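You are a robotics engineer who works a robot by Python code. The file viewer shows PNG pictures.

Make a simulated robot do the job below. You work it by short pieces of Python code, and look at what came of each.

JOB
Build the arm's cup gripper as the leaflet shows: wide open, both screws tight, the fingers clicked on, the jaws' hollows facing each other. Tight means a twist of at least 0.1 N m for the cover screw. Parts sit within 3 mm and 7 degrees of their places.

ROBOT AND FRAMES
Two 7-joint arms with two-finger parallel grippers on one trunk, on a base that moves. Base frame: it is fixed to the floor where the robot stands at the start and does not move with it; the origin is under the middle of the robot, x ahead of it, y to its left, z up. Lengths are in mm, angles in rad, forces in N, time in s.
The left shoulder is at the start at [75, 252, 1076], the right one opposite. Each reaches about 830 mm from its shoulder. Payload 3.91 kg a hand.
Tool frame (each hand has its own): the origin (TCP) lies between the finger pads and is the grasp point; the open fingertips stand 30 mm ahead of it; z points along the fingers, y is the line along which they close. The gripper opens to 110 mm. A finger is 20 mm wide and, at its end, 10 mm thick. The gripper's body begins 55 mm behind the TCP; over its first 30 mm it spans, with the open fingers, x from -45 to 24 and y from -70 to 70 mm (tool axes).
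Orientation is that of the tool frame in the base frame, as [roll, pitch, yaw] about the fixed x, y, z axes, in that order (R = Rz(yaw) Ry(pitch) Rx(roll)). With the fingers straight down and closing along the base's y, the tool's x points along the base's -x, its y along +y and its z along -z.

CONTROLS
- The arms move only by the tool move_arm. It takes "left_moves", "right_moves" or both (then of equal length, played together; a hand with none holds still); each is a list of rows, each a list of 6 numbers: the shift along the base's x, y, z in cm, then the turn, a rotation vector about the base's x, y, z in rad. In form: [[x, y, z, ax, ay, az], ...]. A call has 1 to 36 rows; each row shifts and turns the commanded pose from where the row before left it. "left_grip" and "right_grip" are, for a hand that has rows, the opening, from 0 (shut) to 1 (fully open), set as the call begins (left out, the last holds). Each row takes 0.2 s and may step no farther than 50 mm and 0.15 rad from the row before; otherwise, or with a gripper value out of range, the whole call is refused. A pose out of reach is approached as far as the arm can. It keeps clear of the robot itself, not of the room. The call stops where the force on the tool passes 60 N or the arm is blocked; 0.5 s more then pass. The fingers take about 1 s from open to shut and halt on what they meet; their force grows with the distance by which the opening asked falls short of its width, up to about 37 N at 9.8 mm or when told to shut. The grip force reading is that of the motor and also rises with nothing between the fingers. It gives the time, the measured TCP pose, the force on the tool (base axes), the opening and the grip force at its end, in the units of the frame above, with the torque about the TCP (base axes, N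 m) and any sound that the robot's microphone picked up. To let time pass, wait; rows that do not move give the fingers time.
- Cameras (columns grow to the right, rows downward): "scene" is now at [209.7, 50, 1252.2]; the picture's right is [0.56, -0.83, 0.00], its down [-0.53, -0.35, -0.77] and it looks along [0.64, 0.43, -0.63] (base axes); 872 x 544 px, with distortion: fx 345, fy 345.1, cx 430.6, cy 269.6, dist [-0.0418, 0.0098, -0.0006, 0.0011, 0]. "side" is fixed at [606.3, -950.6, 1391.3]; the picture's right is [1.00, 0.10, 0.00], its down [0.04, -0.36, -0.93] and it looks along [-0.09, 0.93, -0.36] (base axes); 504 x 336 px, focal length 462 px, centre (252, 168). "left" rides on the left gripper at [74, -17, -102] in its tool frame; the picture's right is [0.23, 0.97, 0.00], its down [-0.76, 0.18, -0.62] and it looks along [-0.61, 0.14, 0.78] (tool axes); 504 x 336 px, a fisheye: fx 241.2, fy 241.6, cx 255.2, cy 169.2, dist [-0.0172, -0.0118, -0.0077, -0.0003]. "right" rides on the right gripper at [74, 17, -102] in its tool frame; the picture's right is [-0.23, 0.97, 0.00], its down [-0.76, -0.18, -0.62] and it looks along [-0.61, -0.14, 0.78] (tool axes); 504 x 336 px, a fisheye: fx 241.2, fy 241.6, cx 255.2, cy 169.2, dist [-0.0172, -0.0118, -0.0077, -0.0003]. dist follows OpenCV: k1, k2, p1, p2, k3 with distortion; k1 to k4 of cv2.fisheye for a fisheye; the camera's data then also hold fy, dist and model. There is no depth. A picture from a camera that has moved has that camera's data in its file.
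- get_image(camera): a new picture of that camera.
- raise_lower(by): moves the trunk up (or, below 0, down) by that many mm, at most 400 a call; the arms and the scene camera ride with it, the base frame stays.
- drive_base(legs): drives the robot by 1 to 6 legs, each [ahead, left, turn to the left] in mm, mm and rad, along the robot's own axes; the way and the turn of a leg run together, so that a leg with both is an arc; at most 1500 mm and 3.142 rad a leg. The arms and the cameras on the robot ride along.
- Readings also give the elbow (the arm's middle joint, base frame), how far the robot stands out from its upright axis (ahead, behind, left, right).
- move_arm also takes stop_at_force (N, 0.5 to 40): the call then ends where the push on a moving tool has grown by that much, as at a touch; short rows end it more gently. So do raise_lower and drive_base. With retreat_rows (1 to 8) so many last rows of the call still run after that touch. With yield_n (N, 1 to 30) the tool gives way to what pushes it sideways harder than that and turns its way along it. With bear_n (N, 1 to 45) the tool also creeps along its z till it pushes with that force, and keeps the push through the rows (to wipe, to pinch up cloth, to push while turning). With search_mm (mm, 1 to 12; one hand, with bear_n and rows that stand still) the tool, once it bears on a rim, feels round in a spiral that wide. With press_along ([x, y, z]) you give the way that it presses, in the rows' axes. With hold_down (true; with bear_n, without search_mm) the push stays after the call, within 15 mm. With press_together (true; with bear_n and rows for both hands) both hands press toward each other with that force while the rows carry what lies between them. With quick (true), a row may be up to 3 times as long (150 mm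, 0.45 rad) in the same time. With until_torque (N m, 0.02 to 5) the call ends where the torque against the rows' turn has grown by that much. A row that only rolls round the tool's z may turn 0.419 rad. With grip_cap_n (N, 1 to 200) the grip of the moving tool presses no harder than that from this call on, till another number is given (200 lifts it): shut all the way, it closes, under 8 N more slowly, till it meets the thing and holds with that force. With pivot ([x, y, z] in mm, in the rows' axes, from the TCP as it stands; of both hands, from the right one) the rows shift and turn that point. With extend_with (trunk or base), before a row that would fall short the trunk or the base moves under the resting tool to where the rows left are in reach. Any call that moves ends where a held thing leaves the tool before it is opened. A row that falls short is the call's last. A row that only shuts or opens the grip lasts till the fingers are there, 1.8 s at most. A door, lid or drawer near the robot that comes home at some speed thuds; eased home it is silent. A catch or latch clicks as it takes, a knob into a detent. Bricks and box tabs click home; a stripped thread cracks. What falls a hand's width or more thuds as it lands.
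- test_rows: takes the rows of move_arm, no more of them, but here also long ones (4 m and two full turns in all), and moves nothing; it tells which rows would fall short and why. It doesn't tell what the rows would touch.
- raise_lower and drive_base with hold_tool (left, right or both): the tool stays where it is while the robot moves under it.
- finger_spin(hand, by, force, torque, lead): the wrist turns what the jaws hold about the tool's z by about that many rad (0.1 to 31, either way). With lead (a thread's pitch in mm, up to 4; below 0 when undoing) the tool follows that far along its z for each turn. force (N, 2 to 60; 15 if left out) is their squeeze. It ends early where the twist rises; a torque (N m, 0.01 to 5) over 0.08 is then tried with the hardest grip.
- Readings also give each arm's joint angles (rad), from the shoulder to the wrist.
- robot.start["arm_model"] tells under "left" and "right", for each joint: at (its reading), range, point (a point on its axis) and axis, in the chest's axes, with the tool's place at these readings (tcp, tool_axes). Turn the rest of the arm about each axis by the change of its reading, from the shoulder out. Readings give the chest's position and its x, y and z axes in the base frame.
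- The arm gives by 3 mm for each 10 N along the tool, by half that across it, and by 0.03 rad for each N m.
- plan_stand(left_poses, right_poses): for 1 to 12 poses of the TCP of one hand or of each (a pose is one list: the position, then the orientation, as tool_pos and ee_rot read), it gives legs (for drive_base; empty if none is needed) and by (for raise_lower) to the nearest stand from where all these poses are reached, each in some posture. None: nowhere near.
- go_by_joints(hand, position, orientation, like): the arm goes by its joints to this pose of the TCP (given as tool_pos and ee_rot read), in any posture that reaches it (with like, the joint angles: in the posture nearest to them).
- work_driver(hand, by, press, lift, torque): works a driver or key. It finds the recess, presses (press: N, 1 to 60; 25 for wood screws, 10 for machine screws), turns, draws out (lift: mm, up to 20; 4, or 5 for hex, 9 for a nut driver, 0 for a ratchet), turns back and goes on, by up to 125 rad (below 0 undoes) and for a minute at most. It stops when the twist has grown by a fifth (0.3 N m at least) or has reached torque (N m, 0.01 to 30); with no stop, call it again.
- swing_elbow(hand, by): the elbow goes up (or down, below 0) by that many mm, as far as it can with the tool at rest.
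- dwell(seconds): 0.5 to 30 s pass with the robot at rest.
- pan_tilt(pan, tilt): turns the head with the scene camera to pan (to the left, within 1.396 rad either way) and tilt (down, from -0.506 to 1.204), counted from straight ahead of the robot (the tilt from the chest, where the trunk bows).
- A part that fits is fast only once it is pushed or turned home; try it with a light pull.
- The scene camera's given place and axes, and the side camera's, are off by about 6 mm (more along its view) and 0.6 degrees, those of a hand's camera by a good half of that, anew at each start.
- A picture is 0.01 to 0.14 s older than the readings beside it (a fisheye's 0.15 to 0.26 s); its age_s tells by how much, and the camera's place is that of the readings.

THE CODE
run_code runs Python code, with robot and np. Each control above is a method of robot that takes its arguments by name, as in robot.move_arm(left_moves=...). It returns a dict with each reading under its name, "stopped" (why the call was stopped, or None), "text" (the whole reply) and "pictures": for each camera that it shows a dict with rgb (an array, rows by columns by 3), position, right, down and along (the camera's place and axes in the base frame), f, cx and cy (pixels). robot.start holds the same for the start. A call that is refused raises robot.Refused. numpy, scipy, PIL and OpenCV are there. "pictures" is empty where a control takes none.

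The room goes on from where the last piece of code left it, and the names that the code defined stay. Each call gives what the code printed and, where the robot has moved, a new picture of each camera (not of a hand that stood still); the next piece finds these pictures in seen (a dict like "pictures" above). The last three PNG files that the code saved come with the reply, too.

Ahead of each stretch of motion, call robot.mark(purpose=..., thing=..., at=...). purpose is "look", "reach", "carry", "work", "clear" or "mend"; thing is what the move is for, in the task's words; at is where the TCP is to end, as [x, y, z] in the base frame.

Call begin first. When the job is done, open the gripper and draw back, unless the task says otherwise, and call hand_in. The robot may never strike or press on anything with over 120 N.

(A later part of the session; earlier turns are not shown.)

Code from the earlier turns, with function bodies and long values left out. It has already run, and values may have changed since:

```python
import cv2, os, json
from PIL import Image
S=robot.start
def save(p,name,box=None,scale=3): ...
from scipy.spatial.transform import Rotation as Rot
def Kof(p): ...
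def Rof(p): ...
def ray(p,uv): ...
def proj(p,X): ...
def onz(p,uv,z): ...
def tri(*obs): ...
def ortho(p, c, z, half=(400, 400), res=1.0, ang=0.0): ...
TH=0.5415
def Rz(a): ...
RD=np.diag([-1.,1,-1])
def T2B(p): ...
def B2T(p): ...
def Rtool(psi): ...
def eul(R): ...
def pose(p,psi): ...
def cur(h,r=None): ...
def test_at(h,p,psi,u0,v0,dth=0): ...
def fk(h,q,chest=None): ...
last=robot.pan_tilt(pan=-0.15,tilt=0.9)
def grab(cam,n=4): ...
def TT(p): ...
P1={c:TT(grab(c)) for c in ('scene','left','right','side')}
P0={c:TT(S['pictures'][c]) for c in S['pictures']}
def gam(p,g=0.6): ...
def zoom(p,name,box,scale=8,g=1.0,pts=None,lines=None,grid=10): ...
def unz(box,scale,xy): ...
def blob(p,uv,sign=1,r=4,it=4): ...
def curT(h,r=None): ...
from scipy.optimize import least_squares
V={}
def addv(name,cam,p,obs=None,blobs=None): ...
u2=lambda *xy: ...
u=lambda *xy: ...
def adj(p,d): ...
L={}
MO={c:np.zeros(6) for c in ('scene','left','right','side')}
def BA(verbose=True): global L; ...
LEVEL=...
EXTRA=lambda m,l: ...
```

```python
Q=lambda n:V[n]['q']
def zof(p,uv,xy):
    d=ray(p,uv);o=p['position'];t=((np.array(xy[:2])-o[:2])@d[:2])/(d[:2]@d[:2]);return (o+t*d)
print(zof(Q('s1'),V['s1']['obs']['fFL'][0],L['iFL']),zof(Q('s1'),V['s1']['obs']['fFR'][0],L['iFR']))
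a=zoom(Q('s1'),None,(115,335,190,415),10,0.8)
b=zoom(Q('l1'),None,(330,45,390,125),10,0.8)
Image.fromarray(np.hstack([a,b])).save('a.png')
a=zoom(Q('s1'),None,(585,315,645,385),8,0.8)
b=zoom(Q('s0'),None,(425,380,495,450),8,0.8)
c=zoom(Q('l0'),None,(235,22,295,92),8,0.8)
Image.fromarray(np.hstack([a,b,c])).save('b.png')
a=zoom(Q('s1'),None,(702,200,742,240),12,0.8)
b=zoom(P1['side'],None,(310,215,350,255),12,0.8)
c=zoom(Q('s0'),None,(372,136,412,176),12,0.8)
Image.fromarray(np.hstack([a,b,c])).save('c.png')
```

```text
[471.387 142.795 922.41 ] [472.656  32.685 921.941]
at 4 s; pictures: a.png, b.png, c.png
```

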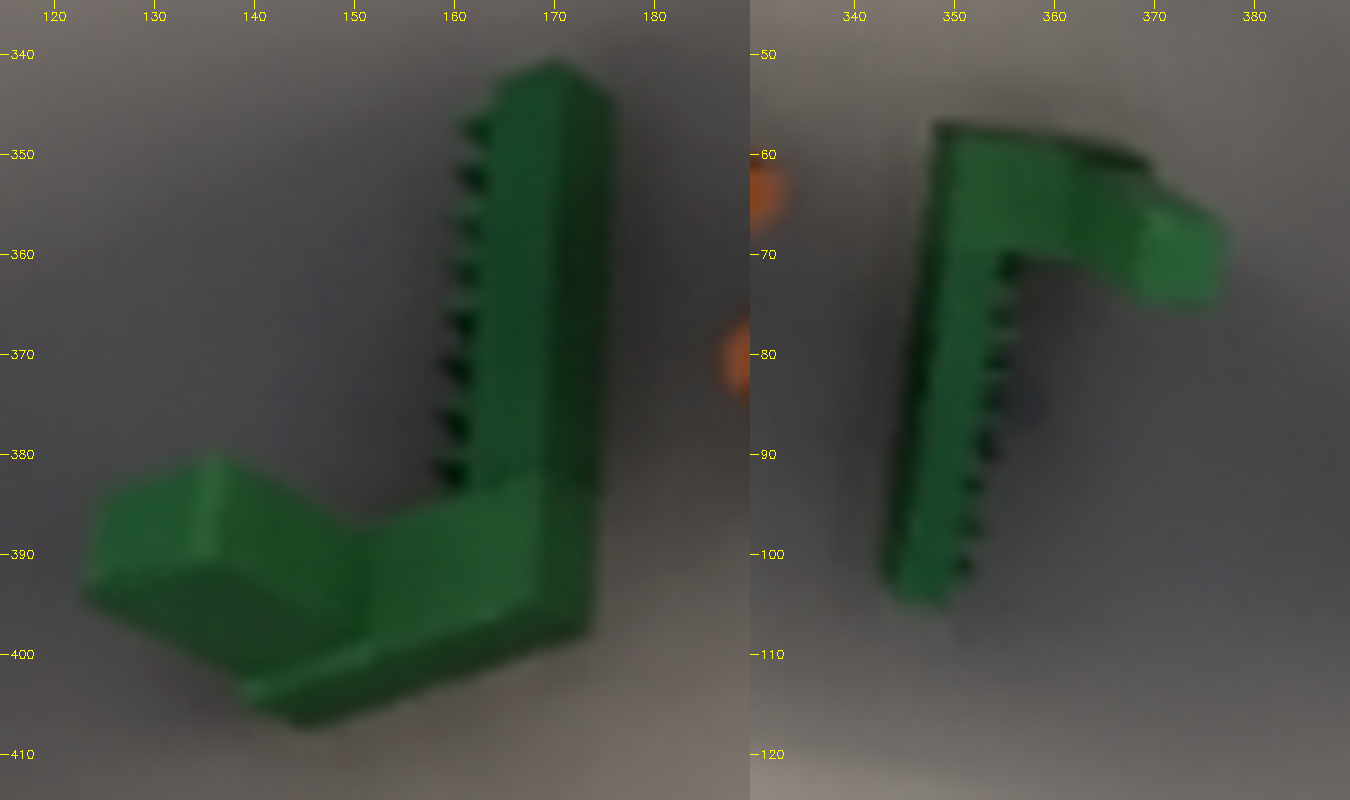

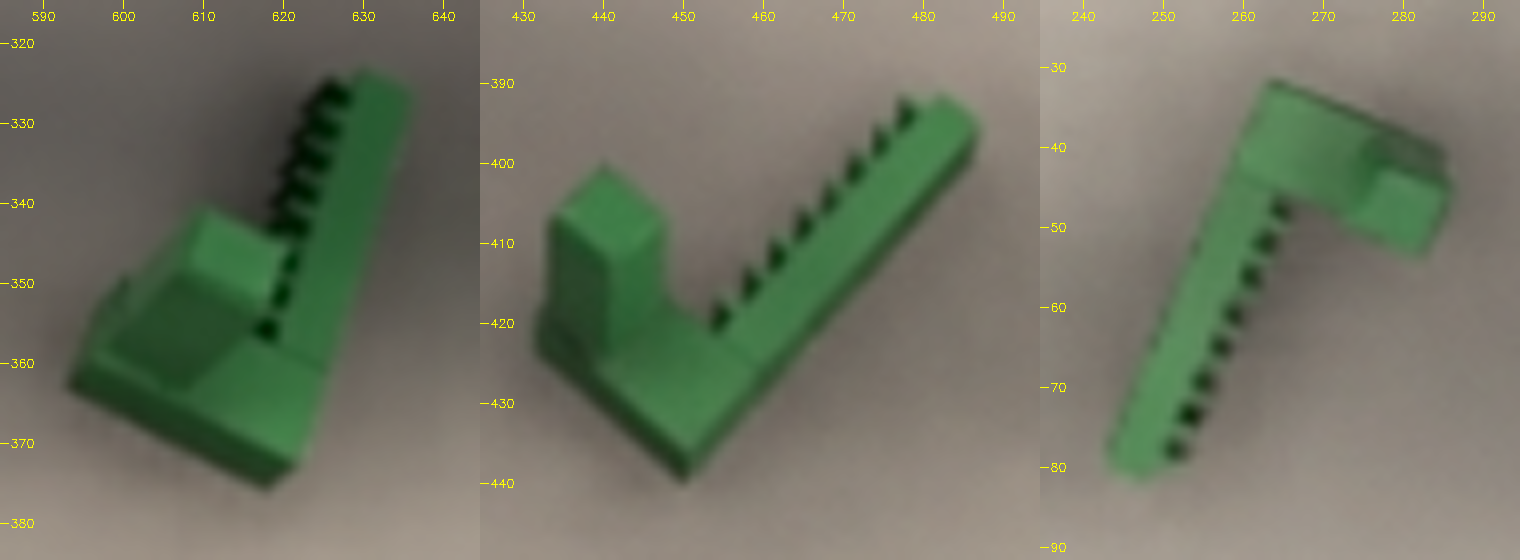

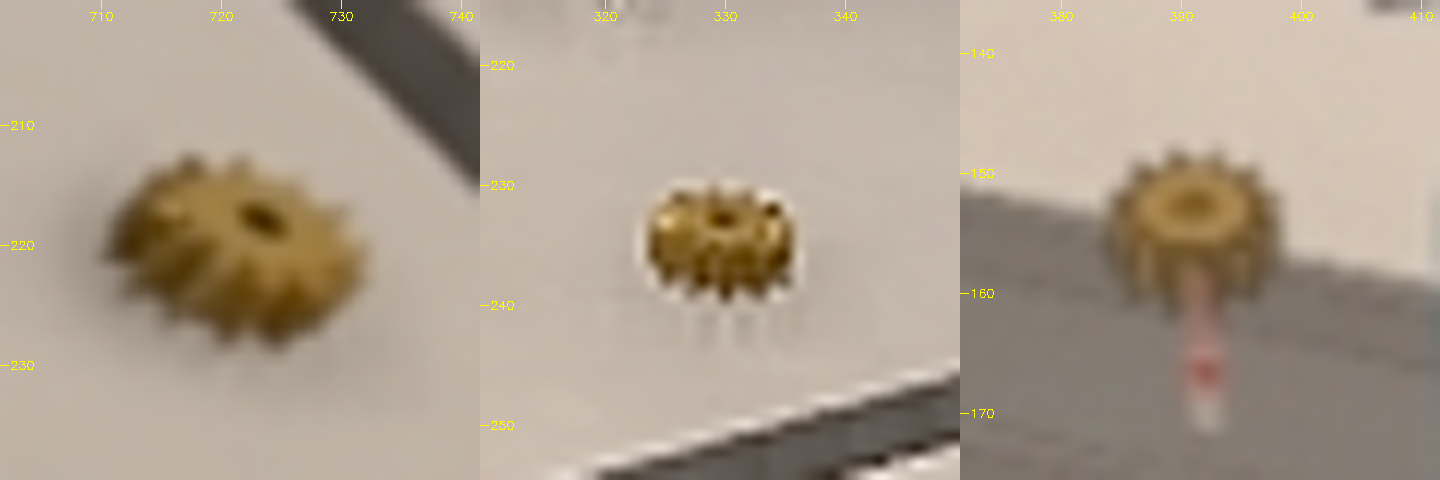

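```python
us=lambda *xy:unz((115,335),10,xy); ul=lambda x,y:unz((330,45),10,(x-750,y))
pairs=dict(cornerTop=((538,598),(955,137)),cornerBot=((595,632),(932,120)),postNL=((80,595),(1225,222)),postFL=((99,494),(1217,310)),postFR=((208,454),(1137,305)),postNR=((195,560),(1150,212)),tipR=((560,58),(893,603)),tipL=((495,80),(945,610)),armNL=((235,690),(1155,172)))
RB={}
for k,(a,b) in pairs.items():
    RB[k],e=tri((Q('s1'),us(*a)),(Q('l1'),ul(*b))); print(k,RB[k],e)
u1=lambda x,y:unz((585,315),8,(x,y)); u0=lambda x,y:unz((425,380),8,(x-480,y)); ul=lambda x,y:unz((235,22),8,(x-1040,y))
RA={}
for k,(a,b,c) in dict(cornerTop=((299,464),(686,462),(1268,88)),cornerBot=((268,491),(684,485),(1270,77)),postNL=((184,265),(549,215),(1453,186)),postFL=((205,204),(605,163),(1423,259)),postFR=((288,242),(668,214),(1345,228)),postNR=((268,307),(612,264),(1380,158)),tipR=((415,92),(983,126),(1107,465)),tipL=((362,66),(943,91),(1150,484))).items():
    RA[k],e=tri((Q('s1'),u1(*a)),(Q('s0'),u0(*b)),(Q('l0'),ul(*c))); print(k,RA[k],e)
for Rk in (RA,RB):
    d=Rk['tipR']-Rk['cornerTop']; ang=np.arctan2(d[1],d[0]); print('ang',np.degrees(ang))
    for k in Rk: print('  ',k,((Rk[k]-Rk['cornerTop'])@Rz(ang)).round(1))
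print('gear',onz(Q('s1'),unz((702,200),12,(261,219)),870),onz(P1['side'],unz((310,215),12,(723-480,219)),870),tri((Q('s1'),unz((702,200),12,(261,219))),(Q('r1'),blob(Q('r1'),(105,169),-1,3))))
print('red',tri((Q('s0'),(648,268)),(adj(P0['right'],MO['right']),(439,165)),(P0['side'],(238,138.5))))
print('yellow',tri((Q('s0'),(708,278)),(P0['side'],(264.5,160))))
```

```text
cornerTop [421.3 410.1 870.8] [0.1 0.1]
cornerBot [421.3 410.8 859.5] [0.1 0.1]
postNL [415.  436.4 898.9] [0. 0.]
postFL [426.7 441.8 895.8] [0.4 0.4]
postFR [430.1 431.3 895.8] [0.4 0.4]
postNR [417.9 426.7 897.9] [0.3 0.3]
tipR [487.2 428.  871.3] [0.4 0.4]
tipL [486.6 437.4 868.4] [0.1 0.1]
armNL [414.6 439.4 871.1] [0. 0.]
cornerTop [384.4 -81.2 867.4] [0.6 1.1 0.6]
cornerBot [384.1 -80.6 859.2] [0.2 0.2 0.1]
postNL [403.2 -60.4 897.2] [0.5 0.2 0.5]
postFL [412.3 -67.8 896. ] [0.2 0.3 0.2]
postFR [405.2 -76.9 895.7] [0.4 0.3 0.2]
postNR [396.4 -69.2 897. ] [0.2 0.1 0.3]
tipR [ 436.8 -125.3  869.2] [0.2 0.3 0.3]
tipL [ 442.4 -119.7  869. ] [0.  0.1 0.1]
ang -40.08406773376709
   cornerTop [0. 0. 0.]
   cornerBot [-0.6  0.3 -8.2]
   postNL [ 1.  28.  29.8]
   postFL [12.7 28.2 28.6]
   postFR [13.1 16.7 28.3]
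   postNR [ 1.5 16.9 29.6]
   tipR [68.5  0.   1.8]
   tipL [69.2  7.9  1.6]
ang 15.196248156589522
   cornerTop [0. 0. 0.]
   cornerBot [  0.2   0.7 -11.3]
   postNL [ 0.8 27.  28.1]
   postFL [13.5 29.2 25. ]
   postFR [14.  18.2 25. ]
   postNR [ 1.1 16.9 27.1]
   tipR [68.3  0.   0.5]
   tipL [70.2  9.2 -2.4]
   armNL [ 1.2 30.   0.3]
gear [ 598.772 -359.791  870.   ] [ 590.197 -362.739  870.   ] (array([ 575.3, -318.1,  897.4]), array([3.2, 3.2]))
red (array([ 424.1, -227.7, 1083.3]), array([1.5, 2.3, 3.4]))
yellow (array([ 450.2, -307. , 1053. ]), array([2., 2.]))
at 4 s; pictures: none, as the robot has not moved
```

```python
ZT=860.
def st(r=None,hs=('left','right')):
    r=r or last
    if r.get('stopped'): print('STOPPED:',r['stopped'])
    for h in hs:
        p,R=curT(h,r); rv=Rot.from_matrix(R@RD.T).as_euler('xyz')
        print(h,'p',p.round(1),'rpy',rv.round(3),'F',B2T(r[h+'_contact_force']).round(1),'T',B2T(r[h+'_torque']).round(2),'w',r[h+'_width'],'gf',r[h+'_finger_force'],'elb',B2T(r[h+'_elbow']).round(0),'q',r[h+'_joint angles'])
    known=('time_s','left_','right_','trunk travel','robot x','stands out','chest','head pan')
    for l in r['text'].splitlines():
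        if not l.startswith(known) or 'mean' in l: print('  >',l)
def mark(purpose,thing,at): robot.mark(purpose=purpose,thing=thing,at=[float(x) for x in T2B(at)])
print(B2T(last['chest position']))
mark('reach','gear',(596,-360,892))
last=robot.raise_lower(by=110,hold_tool='left'); st()
print(B2T(last['chest position']),last['chest axes'],last['trunk travel left (down, up)'])
```

```text
[ 113.927  159.148 1086.5  ]
left p [ 466.2  294.9 1072.3] rpy [0.001 0.002 0.016] F [-0.3  0.4  0.3] T [-0.01 -0.03 -0.02] w 110.1 gf 0.0 elb [ 372.  588. 1266.] q [2.19, 0.632, -1.663, 2.018, 1.791, -1.539, 1.372]
right p [ 464.8   19.3 1237.7] rpy [-0.003  0.002  0.014] F [ 0.2 -0.4  0.9] T [ 0.   -0.04  0.01] w 109.8 gf 0.2 elb [ 389. -244. 1288.] q [2.211, 0.569, -1.192, 1.81, -1.176, 2.011, -1.763]
[  82.439  158.016 1200.3  ] [[0.7948, 0.4963, -0.3493], [-0.5297, 0.8482, 0.0], [0.2963, 0.185, 0.937]] [-450.0, 65.0]
at 6 s; pictures: scene, right, side
```

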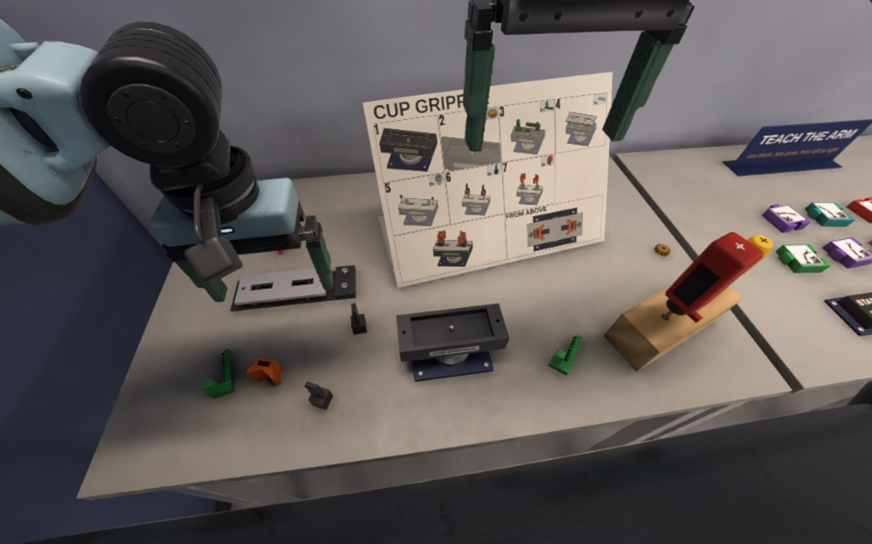

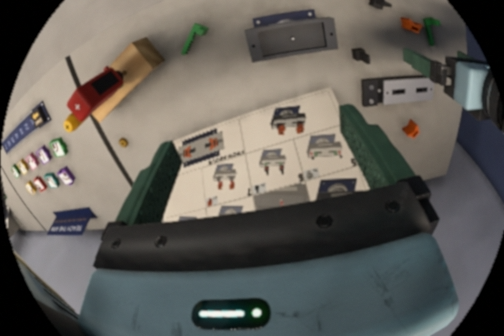

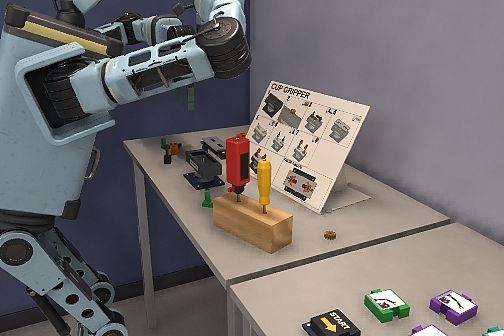

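```python
from scipy.interpolate import PchipInterpolator
from scipy.spatial.transform import Slerp
P2={c:TT(grab(c,2)) for c in ('scene','right')}
def RT(psi,tilt=(0,0)): return Rot.from_rotvec([tilt[0],tilt[1],0]).as_matrix()@Rz(psi)@RD
CMD={}
def sync(h): CMD[h]=curT(h)
for h in ('left','right'): CMD[h]=(curT(h)[0],RT(0.015))
def plan(h,wps,v=200.,w=0.7,n=None):
    p0,R0=CMD[h]; P=[p0]; Rs=[R0]
    for p,R in wps:
        P.append(np.array(p,float)); Rs.append(Rs[-1] if R is None else (RT(R) if np.isscalar(R) else R))
    P=np.array(P)
    dt=[max(np.linalg.norm(P[i+1]-P[i])/v,Rot.from_matrix(Rs[i+1]@Rs[i].T).magnitude()/w,1e-3) for i in range(len(P)-1)]
    t=np.r_[0,np.cumsum(dt)]; f=PchipInterpolator(t,P); sl=Slerp(t,Rot.from_matrix(Rs))
    N=n or int(np.ceil(t[-1]/0.2+(1.0 if t[-1]>0.3 else 0)))
    while True:
        wt=np.minimum(np.minimum(np.arange(N)+0.8,N-0.2-np.arange(N)),2.0); s=np.r_[0,np.cumsum(wt)]/wt.sum()*t[-1]; s=np.clip(s,0,t[-1])
        pp=f(s); rr=sl(s); dp=np.diff(pp,axis=0); dr=(rr[1:]*rr[:-1].inv()).as_rotvec()
        if np.linalg.norm(dp,axis=1).max()<49.5 and np.linalg.norm(dr,axis=1).max()<0.149: break
        N+=1
    rows=np.c_[dp@Rz(TH).T/10,dr@Rz(TH).T]
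    return rows.tolist(),(P[-1],Rs[-1])
LOG=[]
def go(v=200.,w=0.7,test=True,still=0,show=True,**kw):
    global last
    hs=[h for h in ('left','right') if h in kw]; W={h:kw.pop(h) for h in hs}
    pl={h:plan(h,W[h],v,w) for h in hs}; N=max(len(pl[h][0]) for h in hs)
    pl={h:plan(h,W[h],v,w,N) for h in hs}
    a={h+'_moves':pl[h][0]+[[0]*6]*still for h in hs}
    if test:
        t=robot.test_rows(**a)['text']
        if 'every row is in reach' not in t: print(N,'rows; NOT MOVED:',t); raise RuntimeError('reach')
    for h in hs:
        if h[0]+'w' in kw: a[h+'_grip']=kw.pop(h[0]+'w')/110.
    last=robot.move_arm(**a,**kw)
    for h in hs:
        CMD[h]=pl[h][1]
        if last['stopped'] or 'bear_n' in kw or 'yield_n' in kw: CMD[h]=(curT(h)[0],CMD[h][1])
    LOG.append(({h:CMD[h] for h in hs},{k:v for k,v in last.items() if k!='pictures'}))
    if show: st(last,hs)
    return last
mark('reach','gear',(596,-360,892))
go(right=[((560,-240,1170),-0.3),((596,-360,1010),-0.4)],rw=46);
```

```text
right p [ 594.9 -360.1 1013.7] rpy [ 0.002  0.003 -0.396] F [ 0.4 -1.1 -0.2] T [0.01 0.   0.02] w 46.4 gf 0.0 elb [ 286. -374. 1212.] q [2.091, 1.1, -1.794, 1.232, -1.471, 1.524, -2.608]
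  > right joints allow a turn about the tool's z of: [5.585, -0.349]
at 10 s; pictures: scene, right, side
```

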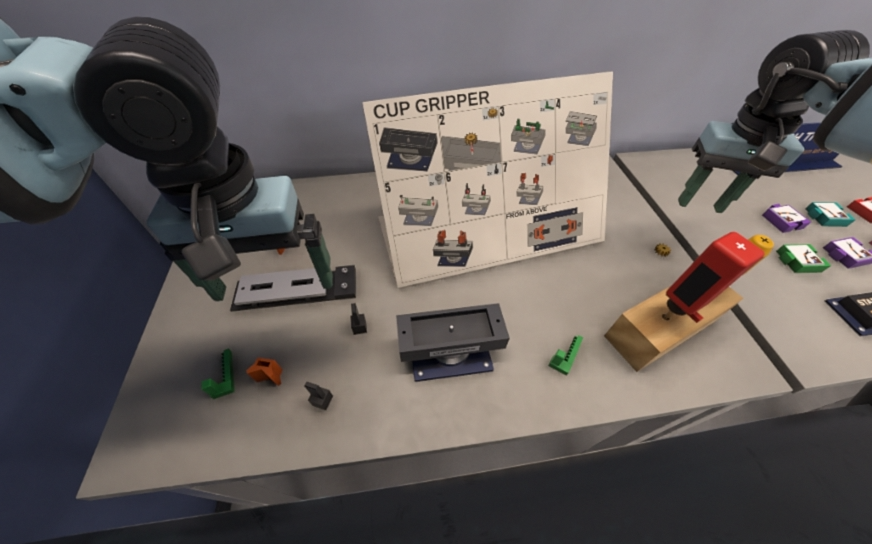

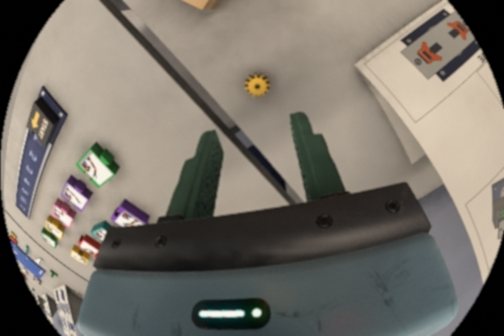

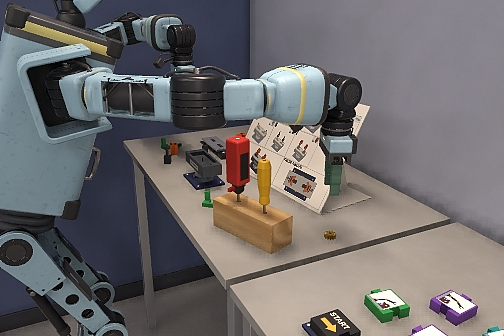

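```python
NOM={'left':(np.array([74,-17,-102.]),np.array([[0.227,0.974,0],[-0.762,0.1775,-0.623],[-0.6065,0.1413,0.782]]).T),
     'right':(np.array([74,17,-102.]),np.array([[-0.227,0.974,0],[-0.762,-0.1775,-0.623],[-0.6065,-0.1413,0.782]]).T)}
for h in NOM:
    U,_,Vt=np.linalg.svd(NOM[h][1]); NOM[h]=(NOM[h][0],U@Vt)
def intool(h,p,mo=None):
    q=dict(p); q['position']=NOM[h][0]; q['right'],q['down'],q['along']=NOM[h][1].T
    return adj(q,MO[h] if mo is None else mo)
def box(x0,x1,y0,y1,z0,z1):
    c=[np.array([x,y,z],float) for x in (x0,x1) for y in (y0,y1) for z in (z0,z1)]
    return [(c[i],c[j]) for i in range(8) for j in range(i+1,8) if bin(i^j).count('1')==1]
def fingers(w): return box(-10,10,w/2,w/2+10,-20,30)+box(-10,10,-w/2,-w/2-10,-20,30)
def shot(h,n=4):
    p=TT(grab(h,n))
    if h in CMD: p['tool']=curT(h); p['cmd']=CMD[h]; p['w']=last[h+'_width']; p['q']=last[h+'_joint angles']
    return p
r3=shot('right')
addv('r3','right',r3)
q=intool('right',r3)
zoom(q,'a.png',(170,60,350,190),8,0.7,lines=fingers(46.4))
zoom(intool('right',P0['right']),'b.png',(120,90,400,200),5,0.7,lines=fingers(109.8))
zoom(intool('left',P1['left']),'c.png',(110,80,390,190),5,0.7,lines=fingers(110.1))
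q=adj(r3,MO['right']); c=blob(q,(257,85),-1,4); print(c,onz(q,c,870))
p,R=curT('right'); print((r3['position']-p)@R)
```

```text
[256.952  86.29 ] [ 600.516 -358.573  870.   ]
[  74.213   18.578 -100.748]
at 10 s; pictures: a.png, b.png, c.png
```

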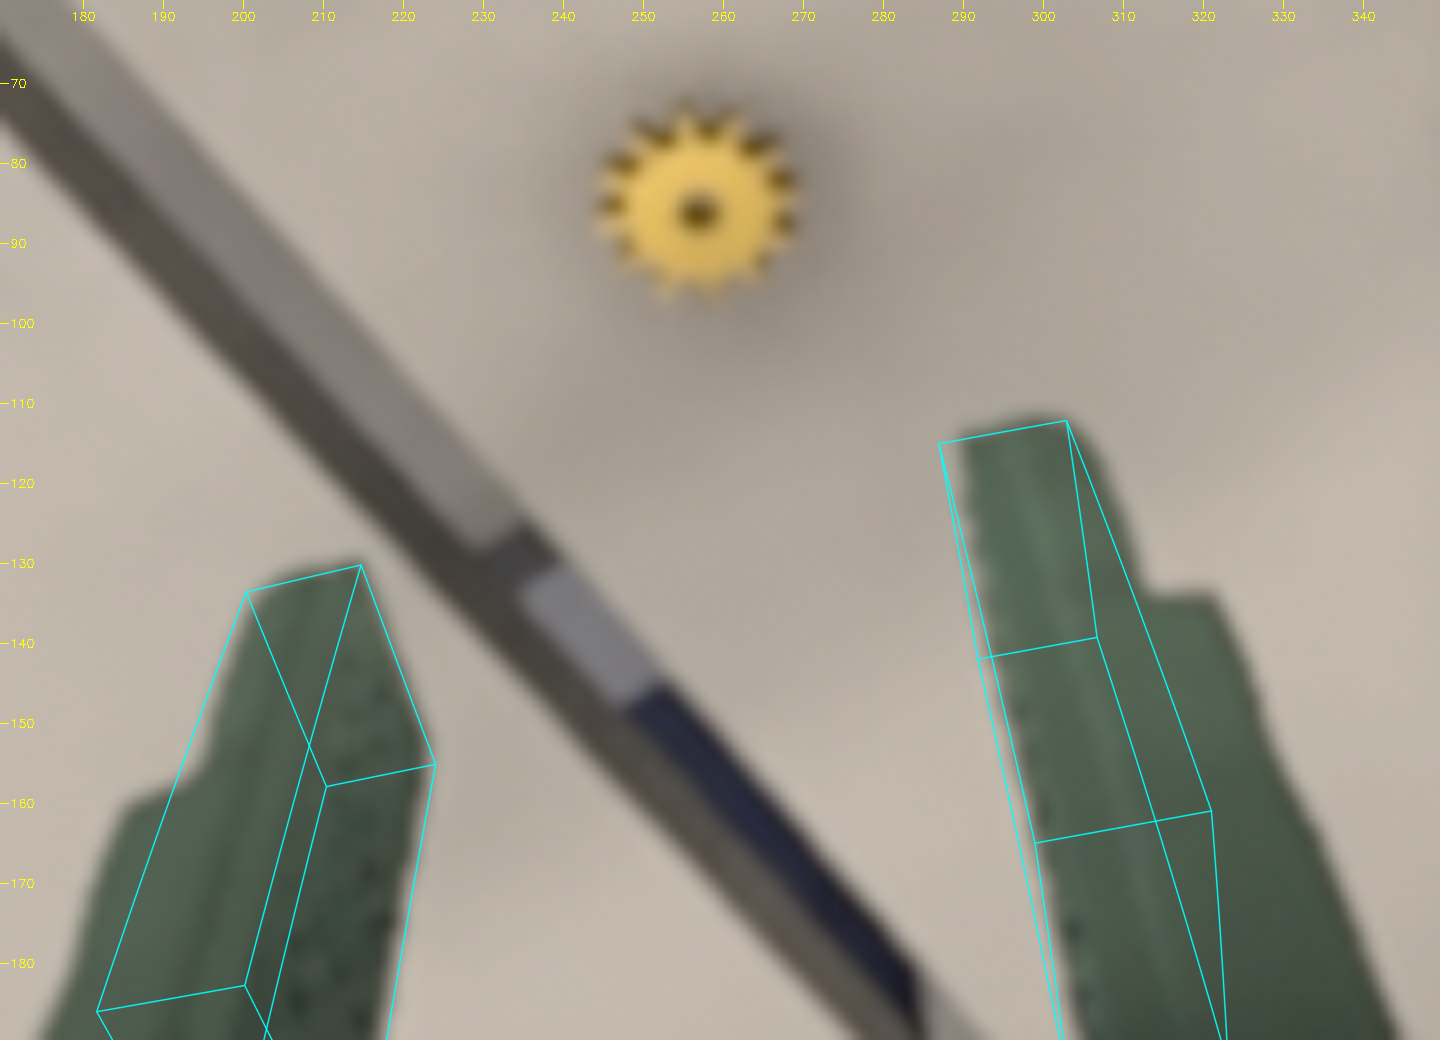

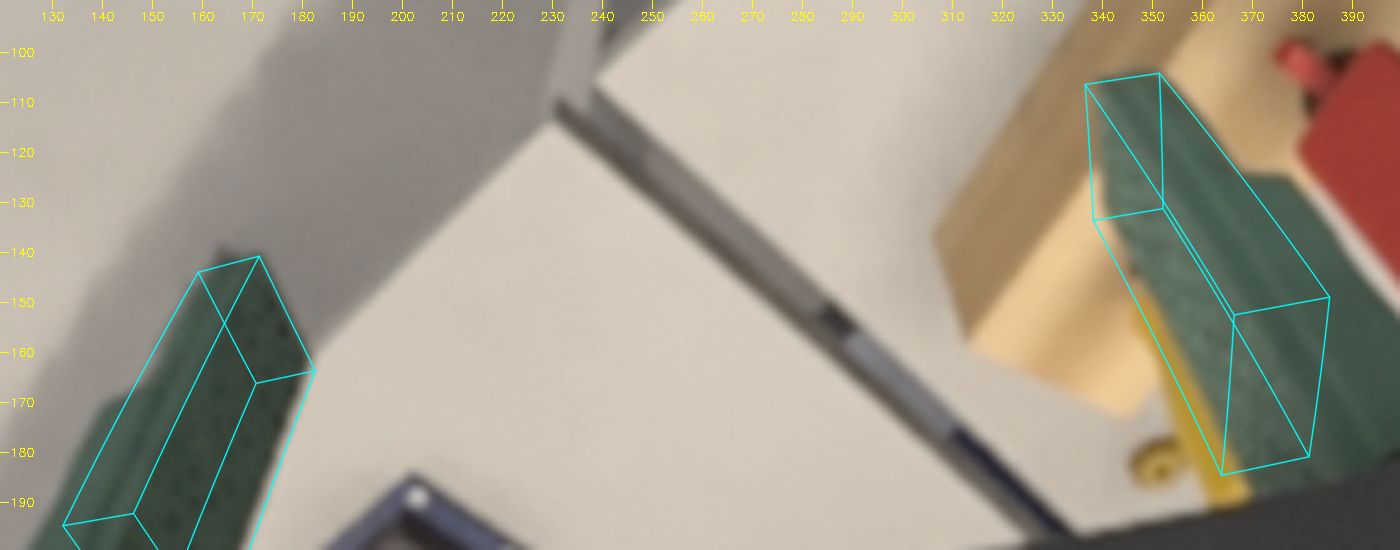

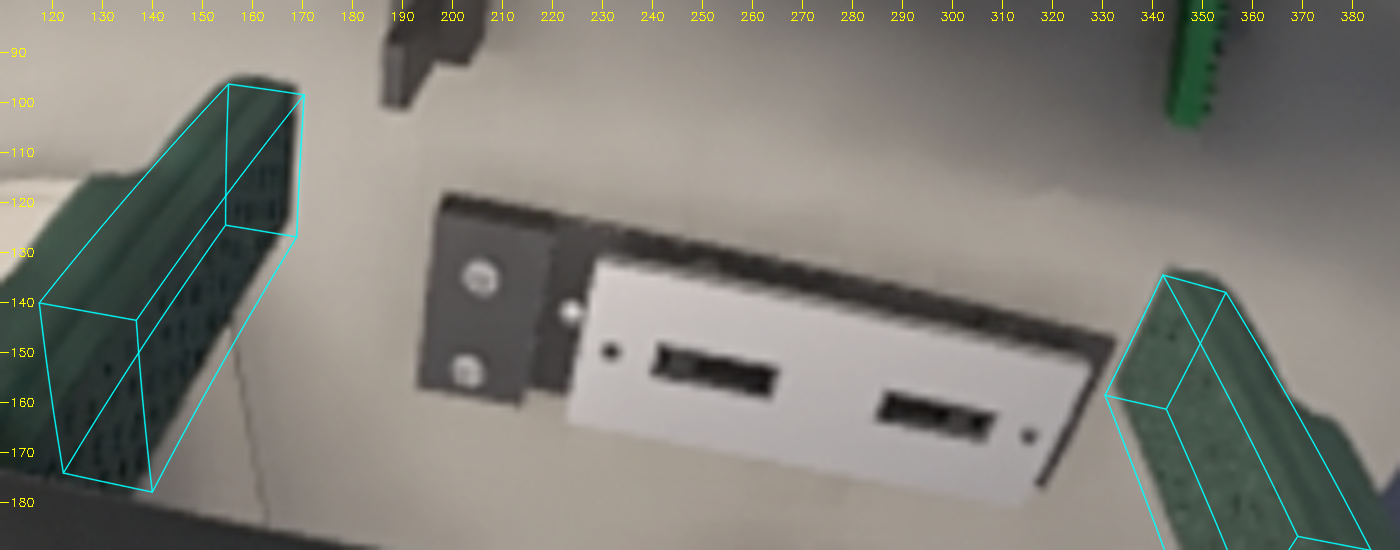

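```python
def prism(poly,z0,z1,tag='',nb=8):
    poly=np.array(poly,float); c=poly.mean(0); N=[[0,0,1],[0,0,-1]]; d=[z1,-z0]; lab=[tag+'top',tag+'bot']
    for a,b in zip(poly,np.roll(poly,-1,0)):
        n=np.array([b[1]-a[1],a[0]-b[0]]); n/=np.linalg.norm(n)
        if n@(a-c)<0: n=-n
        N.append([n[0],n[1],0]); d.append(n@a); lab.append(tag+'s%d'%(int(round(np.arctan2(n[1],n[0])/(2*np.pi)*nb))%nb))
    vs=np.array([[x,y,z] for z in (z0,z1) for x,y in poly])
    return dict(N=np.array(N,float),d=np.array(d,float),lab=lab,v=vs)
def bx(x0,x1,y0,y1,z0,z1,tag=''): return prism([(x0,y0),(x1,y0),(x1,y1),(x0,y1)],z0,z1,tag)
def place(bs,t,R=np.eye(3)):
    t=np.array(t,float)
    return [dict(N=b['N']@R.T,d=b['d']+b['N']@R.T@t,lab=b['lab'],v=b['v']@R.T+t) for b in bs]
def edges(bs,top=False):
    E=[]
    for b in bs:
        v=b['v'];n=len(v)//2
        for i in range(n):
            E.append((v[n+i],v[n+(i+1)%n]))
            if not top: E+= [(v[i],v[(i+1)%n]),(v[i],v[n+i])]
    return E
def cast(o,D,bs,labs):
    best=np.full(len(D),np.inf,np.float32); out=np.zeros(len(D),np.int16)
    for b in bs:
        c=b['v'].mean(0); rad=np.linalg.norm(b['v']-c,axis=1).max(); dc=c-o; dist=np.linalg.norm(dc)
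        idx=np.nonzero(D@(dc/dist).astype(np.float32)>np.sqrt(max(1-(rad/dist)**2,0))-1e-5)[0] if rad<dist else np.arange(len(D))
        if not len(idx): continue
        den=D[idx]@b['N'].T.astype(np.float32); den[den==0]=1e-9; t=(b['d']-b['N']@o).astype(np.float32)/den
        te=np.where(den<0,t,-np.inf); k=te.argmax(1); tin=te.max(1); tout=np.where(den>0,t,np.inf).min(1)
        ok=(tin<tout)&(tin>0)&(tin<best[idx]); ii=idx[ok]; best[ii]=tin[ok]
        out[ii]=np.array([labs.setdefault(l,len(labs)) for l in b['lab']])[k[ok]]
    return out
BLUR={'right':0.95,'left':0.6,'scene':0.6}
def fit(model,x0,free,views,band=3,ss=3,step=None,prior=None,iters=10,name=None,scale=6,verbose=True,g=0.7):
    """views: list of (cam dict, blur, excluded bodies or mask or None)"""
    x=dict(x0); VV=[]
    def setup():
        VV.clear(); bs=model(x)
        for p,bl,ex in views:
            uv=proj(p,np.concatenate([np.linspace(a,b,5) for a,b in edges(bs)])); H,W=p['rgb'].shape[:2]
            b=(max(int(uv[:,0].min())-8,0),max(int(uv[:,1].min())-8,0),min(int(uv[:,0].max())+9,W),min(int(uv[:,1].max())+9,H))
            w,h=b[2]-b[0],b[3]-b[1]; X,Y=np.meshgrid((np.arange(w*ss)+.5)/ss-.5+b[0],(np.arange(h*ss)+.5)/ss-.5+b[1])
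            rs=np.random.RandomState(0); D=ray(p,np.c_[X.ravel(),Y.ravel()]+rs.uniform(-.5,.5,(X.size,2))/ss).astype(np.float32)
            labs={'bg':0}; im=cast(p['position'],D,bs,labs).reshape(h*ss,w*ss)[ss//2::ss,ss//2::ss].astype(np.uint8)
            k=cv2.getStructuringElement(cv2.MORPH_ELLIPSE,(2*band+1,2*band+1)); m=cv2.dilate(im,k)!=cv2.erode(im,k)
            for e in (ex if isinstance(ex,tuple) else (ex,)):
                if e is None: continue
                if isinstance(e,np.ndarray): e=e[b[1]:b[3],b[0]:b[2]].astype(np.uint8)
                else: e=(cast(p['position'],D,e,{'bg':0}).reshape(h*ss,w*ss)[ss//2::ss,ss//2::ss]>0).astype(np.uint8)
                m&=cv2.dilate(e,np.ones((3,3),np.uint8))==0
            yy,xx=np.nonzero(m)
            VV.append(dict(p=p,b=b,D=D,m=m,w=w,h=h,bl=bl,labs=labs,I=p['rgb'][b[1]:b[3],b[0]:b[2]][m].astype(float),G=np.c_[np.ones(len(xx)),(xx-w/2)/w,(yy-h/2)/h]))
    def res(x):
        bs=model(x); out=[]
        for v in VV:
            im=cast(v['p']['position'],v['D'],bs,v['labs']).reshape(v['h']*ss,v['w']*ss); A=[]
            for l in np.unique(im):
                a=cv2.GaussianBlur((im==l).astype(np.float32),(0,0),v['bl']*ss); a=cv2.resize(a,(v['w'],v['h']),interpolation=cv2.INTER_AREA)[v['m']]
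                G=v['G']
                A.append(a[:,None]*(np.c_[G,G[:,1]**2,G[:,2]**2,G[:,1]*G[:,2]] if l==0 else G))
            A=np.hstack(A); mu=v['I'].mean(0); C=np.linalg.solve(A.T@A+0.02*np.eye(A.shape[1]),A.T@(v['I']-mu)); out.append((A@C+mu-v['I']).ravel())
        for k,(m,s) in (prior or {}).items(): out.append([(x[k]-m)/s*15])
        return np.concatenate(out)
    stp=np.array([(step or {}).get(k,0.01 if k in('a','rx','ry') or k.startswith('a_') else 0.25) for k in free])
    for it in range(iters):
        if it in (0,2,4,7): setup()
        r0=res(x); J=np.stack([(res({**x,k:x[k]+s})-res({**x,k:x[k]-s}))/2 for k,s in zip(free,stp)],1)
        dx=-np.linalg.solve(J.T@J+1.0*np.eye(len(free)),J.T@r0); dx=np.clip(dx,-5,5); bestc=(r0@r0,0)
        for f in (0.4,1,2):
            r=res({**x,**{k:x[k]+f*d*s for k,d,s in zip(free,dx,stp)}})
            if r@r<bestc[0]: bestc=(r@r,f)
        for k,d,s in zip(free,dx,stp): x[k]+=bestc[1]*d*s
        if it>=4 and np.abs(bestc[1]*dx).max()<0.08: break
    sd=np.sqrt(np.diag(np.linalg.inv(J.T@J+1e-3*np.eye(len(free))))*np.mean(r0**2))*stp*3
    if verbose: print('rms %.1f it %d '%(np.sqrt(bestc[0]/len(r0)),it),' '.join('%s=%.3f(%.3f)'%(k,x[k],s) if stp[i]<0.1 else '%s=%.2f(%.2f)'%(k,x[k],s) for i,(k,s) in enumerate(zip(free,sd))))
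    x['rms']=np.sqrt(bestc[0]/len(r0))
    if name:
        ims=[overlay(v['p'],model(x),v['b'],scale,g) for v in VV]; Hh=max(i.shape[0] for i in ims)
        Image.fromarray(np.hstack([np.pad(i,((0,Hh-i.shape[0]),(0,4),(0,0))) for i in ims])).save(name)
    return x
def overlay(p,bs,b,scale=6,g=0.7,name=None):
    im=zoom(p,None,b,scale,g); h,w=im.shape[:2]
    X,Y=np.meshgrid((np.arange(w)+.5)/scale-.5+b[0],(np.arange(h)+.5)/scale-.5+b[1])
    l=cast(p['position'],ray(p,np.c_[X.ravel(),Y.ravel()]).astype(np.float32),bs,{'bg':0}).reshape(h,w)
    e=(l!=np.roll(l,1,0))|(l!=np.roll(l,1,1)); im[e]=(0,255,255)
    if name: Image.fromarray(im).save(name)
    return im
def PR(x): return Rot.from_rotvec([x.get('rx',0),x.get('ry',0),0]).as_matrix()@Rz(x['a'])
def gear_b(x):
    n=x.get('n',12); bs=[]
    for i in range(n):
        R=Rz(2*np.pi*i/n)[:2,:2]; h=np.pi/n
        bs.append(prism(np.array([(x['rh']*np.cos(h),-x['rh']*np.sin(h)),(x['rr']*np.cos(h),-x['rr']*np.sin(h)),(x['rr']*np.cos(h),x['rr']*np.sin(h)),(x['rh']*np.cos(h),x['rh']*np.sin(h))])@R.T,-x['t'],0,'g'))
        bs[-1]['lab'][5]='ghole'
        bs.append(prism(np.array([(x['rr']-.5,-x['wb']),(x['ro'],-x['wt']),(x['ro'],x['wt']),(x['rr']-.5,x['wb'])])@R.T,-x['t'],0,'g'))
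    return bs
def gear(x): return place(gear_b(x),(x['x'],x['y'],x['z']),PR(x))
import time
t0=time.time()
q=adj(r3,MO['right'])
G0=dict(x=600.5,y=-358.5,z=870,a=0,rh=2.8,rr=9.7,ro=14,wb=1.7,wt=0.5,t=10)
rs=[fit(gear,{**G0,'a':a},['x','y','a'],[(q,0.95,None)],iters=3,step={'a':0.03}) for a in (0,0.17,0.35)]
G=min(rs,key=lambda x:x['rms'])
G=fit(gear,G,['x','y','a','rh','rr','ro','wb','t'],[(q,0.95,None)],name='a.png',scale=16,step={'a':0.03})
print(time.time()-t0)
```

```text
rms 5.2 it 2  x=600.29(0.04) y=-358.32(0.04) a=0.060(0.003)
rms 5.2 it 2  x=600.26(0.04) y=-358.40(0.04) a=0.055(0.003)
rms 5.8 it 2  x=600.40(0.08) y=-358.61(0.09) a=0.587(0.007)
rms 3.5 it 4  x=600.19(0.04) y=-358.36(0.03) a=0.053(0.003) rh=2.94(0.06) rr=9.82(0.04) ro=13.36(0.05) wb=1.01(0.05) t=10.98(0.24)
1.9319665431976318
at 10 s; pictures: a.png
```

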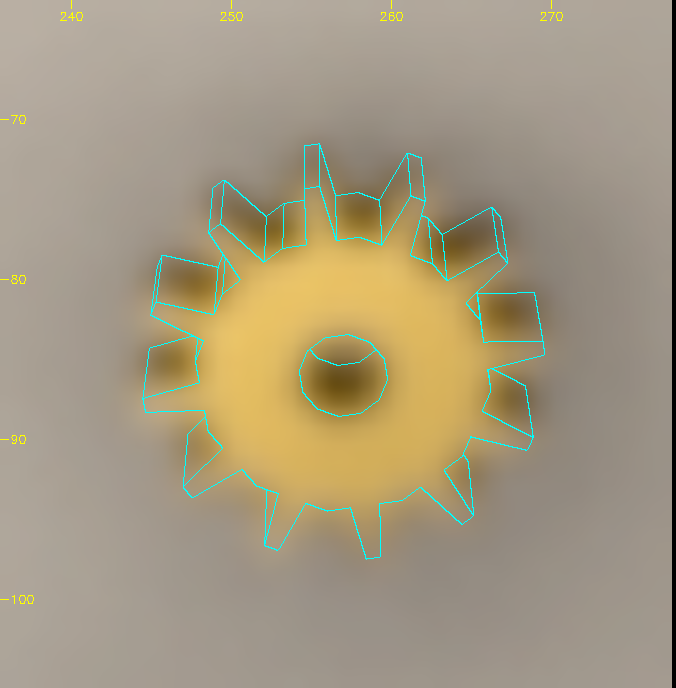

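```python
def rack_b(x):
    # origin: post centre, at the rack's underside; bar runs along +x on the -y side
    h=x['h']; bs=[bx(-x['pw']/2,x['pw']/2,-x['pv']/2,x['pv']/2,h-1,x['ph'],'p'),bx(-x['aw'],x['aw'],-x['bk'],x['al'],0,h,'a'),bx(0,x['ln'],-x['bk']+.01,-x['rt'],0,h-.01,'a')]
    for i in range(8):
        c=x['t0']+i*x['pi']; bs.append(prism([(c-x['wb'],-x['rt']-.1),(c+x['wb'],-x['rt']-.1),(c+x['wt'],-x['tp']),(c-x['wt'],-x['tp'])],0,h-.02,'t')); bs[-1]['lab'][0]='atop'
    return bs
def rack(x): return place(rack_b(x),(x['x'],x['y'],x['z']),PR(x))
RK=dict(z=860,h=10,pw=12,pv=12,ph=37,aw=7,bk=22.3,al=7,ln=62,rt=14.5,t0=12,pi=2*np.pi,wb=1.5,wt=.5,tp=10.5)
def init(Rk,a):
    c=Rk['cornerTop']+Rz(a)@[7,22.3,0]; return {**RK,'x':c[0],'y':c[1],'a':a}
vA=[(Q('s0'),.6,None),(Q('s1'),.6,None),(Q('l0'),.6,None)]
vB=[(Q('s1'),.6,None),(Q('l1'),.6,None)]
A=fit(rack,init(RA,np.radians(-40)),['x','y','z','a','t0'],vA)
A=fit(rack,A,['x','y','z','a','t0','h','pw','pv','ph','aw','bk','al','ln','rt','tp','wb','pi'],vA,name='a.png',scale=7)
B=fit(rack,init(RB,np.radians(15.2)),['x','y','z','a','t0'],vB)
B=fit(rack,B,['x','y','z','a','t0','h','pw','pv','ph','aw','bk','al','ln','rt','tp','wb','pi'],vB,name='b.png',scale=10)
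```

```text
rms 5.0 it 4  x=403.93(0.04) y=-68.02(0.03) z=859.17(0.07) a=-0.704(0.001) t0=13.64(0.04)
rms 4.5 it 6  x=404.71(0.05) y=-68.42(0.04) z=858.52(0.09) a=-0.702(0.001) t0=12.55(0.06) h=11.05(0.11) pw=11.06(0.12) pv=12.14(0.11) ph=37.14(0.15) aw=7.89(0.05) bk=22.55(0.06) al=6.71(0.11) ln=60.93(0.10) rt=14.85(0.07) tp=10.70(0.07) wb=1.19(0.07) pi=6.29(0.02)
rms 3.6 it 6  x=422.26(0.05) y=434.63(0.08) z=859.35(0.11) a=0.266(0.001) t0=13.55(0.08)
rms 3.2 it 8  x=423.06(0.06) y=434.99(0.11) z=859.49(0.14) a=0.261(0.002) t0=12.27(0.13) h=10.48(0.14) pw=11.67(0.16) pv=12.17(0.19) ph=35.36(0.21) aw=8.01(0.09) bk=22.45(0.11) al=6.45(0.16) ln=60.17(0.15) rt=14.69(0.13) tp=10.41(0.15) wb=0.43(0.14) pi=6.30(0.04)
at 10 s; pictures: a.png, b.png
```

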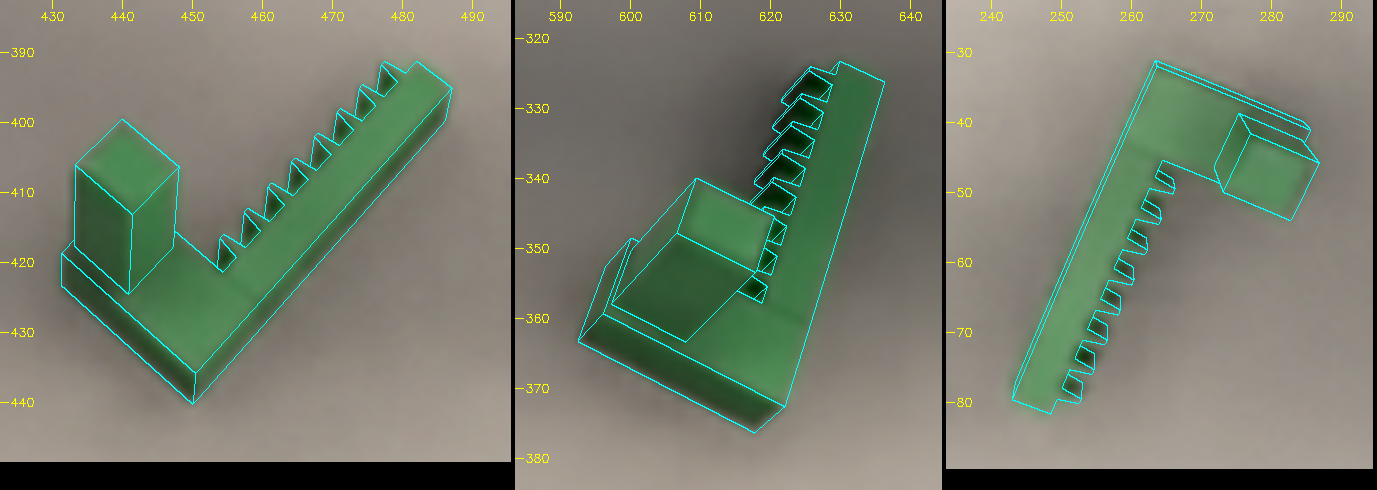

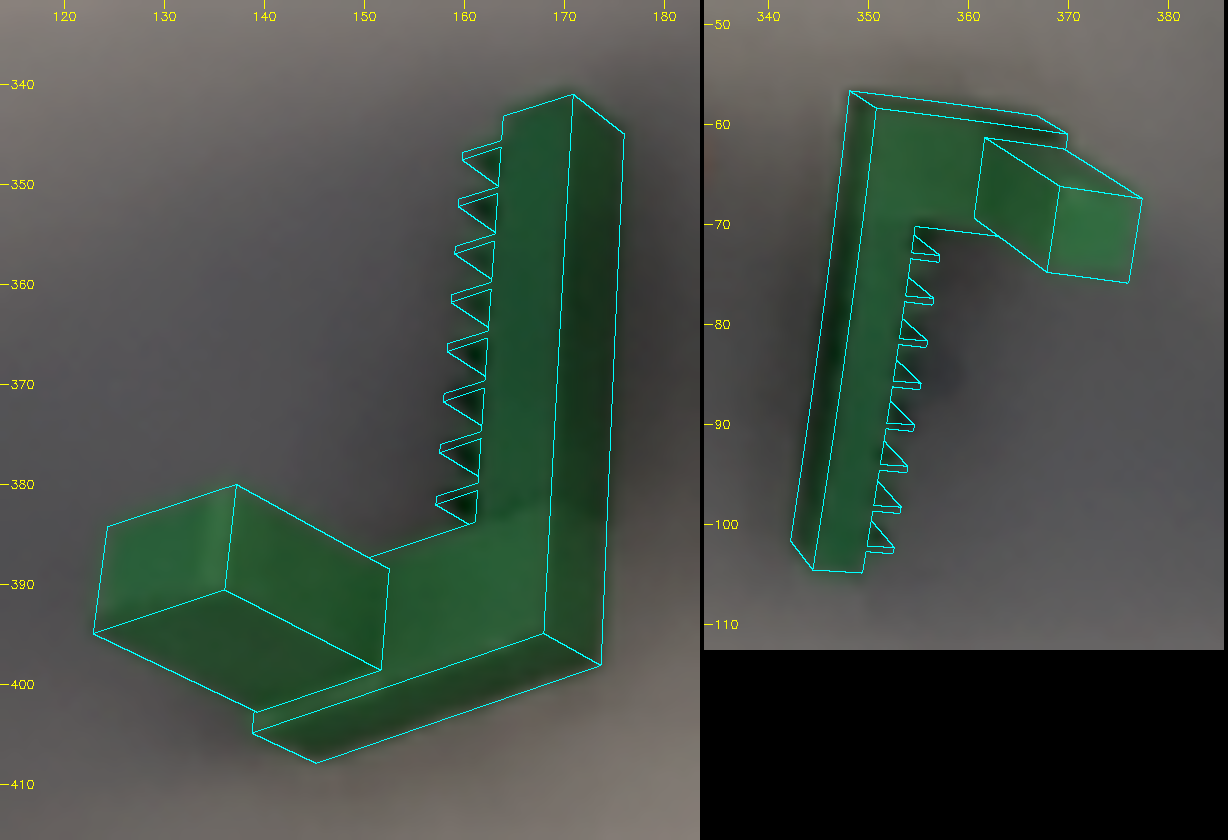

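```python
RK.update(aw=8,bk=22.4,al=6.5,ln=60.5,rt=14.7,t0=12.45,tp=10.6,wb=1.0,ph=36.3,h=10)
def segd(a,b,P):
    d=b-a; t=np.clip(((P-a)@d)/(d@d),0,1); return np.linalg.norm(P-a-t[:,None]*d,axis=1).min()
red_pts=np.array([[424+25*np.cos(a),-228+25*np.sin(a),z] for a in np.arange(0,6.28,.4) for z in (1083,1050,1020)])
yel_pts=np.array([[450+13*np.cos(a),-307+13*np.sin(a),z] for a in np.arange(0,6.28,.4) for z in (1053,1020)])
def clr():
    _,_,pts=fk('right',last['right_joint angles']); pts=B2T(pts); s,e,w=pts[1],pts[3],pts[5]
    ax=(w-s)/np.linalg.norm(w-s); o=e-s-ax*((e-s)@ax); hz=np.cross(ax,[0,0,1]); hz/=np.linalg.norm(hz); up=np.cross(hz,ax)
    print('sh',s.round(0),'swivel %.0f deg'%np.degrees(np.arctan2(o@up,o@hz)),'axis to red %.0f yellow %.0f'%tuple(min(segd(s,e,P),segd(e,w,P)) for P in (red_pts,yel_pts)))
clr()
mark('reach','gear',(600,-358,892))
last=robot.swing_elbow(hand='right',by=80); st(last,['right']); clr()
go(right=[((600.5,-358.8,925),-0.732)],rw=40,v=150); clr()
r4=shot('right'); q=adj(r4,MO['right'])
def fing_b(w): return [bx(-11,11,w/2,w/2+12,-60,31),bx(-11,11,-w/2-12,-w/2,-60,31),bx(-11,11,w/2,w/2+19,-60,7),bx(-11,11,-w/2-19,-w/2,-60,7),bx(-45,27,-75,75,-90,-54)]
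def camtool(h,q):
    t=intool(h,q); R=Rof(q)@Rof(t).T; return q['position']-R@t['position'],R
G=fit(gear,{**G,'t':10},['x','y','a','rh','rr','ro','wb'],[(q,0.95,place(fing_b(r4['w']),*camtool('right',q)))],name='a.png',scale=14,step={'a':0.03})
print(camtool('right',q)[0],B2T(fk('right',last['right_joint angles'])[0]))
```

```text
sh [ 106.  -93. 1192.] swivel 6 deg axis to red 169 yellow 161
right p [ 594.9 -359.8 1014. ] rpy [ 0.002  0.003 -0.396] F [-0.3 -0.7 -0.1] T [ 0.   -0.01  0.01] w 46.4 gf 0.0 elb [ 295. -351. 1283.] q [2.503, 0.958, -2.524, 1.236, -1.093, 1.265, -2.684]
sh [ 107.  -93. 1192.] swivel 32 deg axis to red 190 yellow 185
right p [ 598.2 -358.4  926.4] rpy [-0.001  0.004 -0.737] F [-0.4 -0.3  0.5] T [ 0.02  0.03 -0.01] w 40.2 gf 0.2 elb [ 306. -358. 1220.] q [2.155, 1.009, -2.215, 1.185, -1.271, 1.206, -2.311]
  > right joints allow a turn about the tool's z of: [5.236, -0.698]
sh [ 107.  -93. 1192.] swivel 26 deg axis to red 138 yellow 115
rms 5.0 it 5  x=599.57(0.03) y=-359.47(0.03) a=0.050(0.003) rh=2.89(0.04) rr=9.75(0.05) ro=13.13(0.06) wb=1.01(0.06)
[ 599.118 -358.474  926.499] [ 598.626 -357.942  926.728]
at 13 s; pictures: scene, right, side, a.png
```

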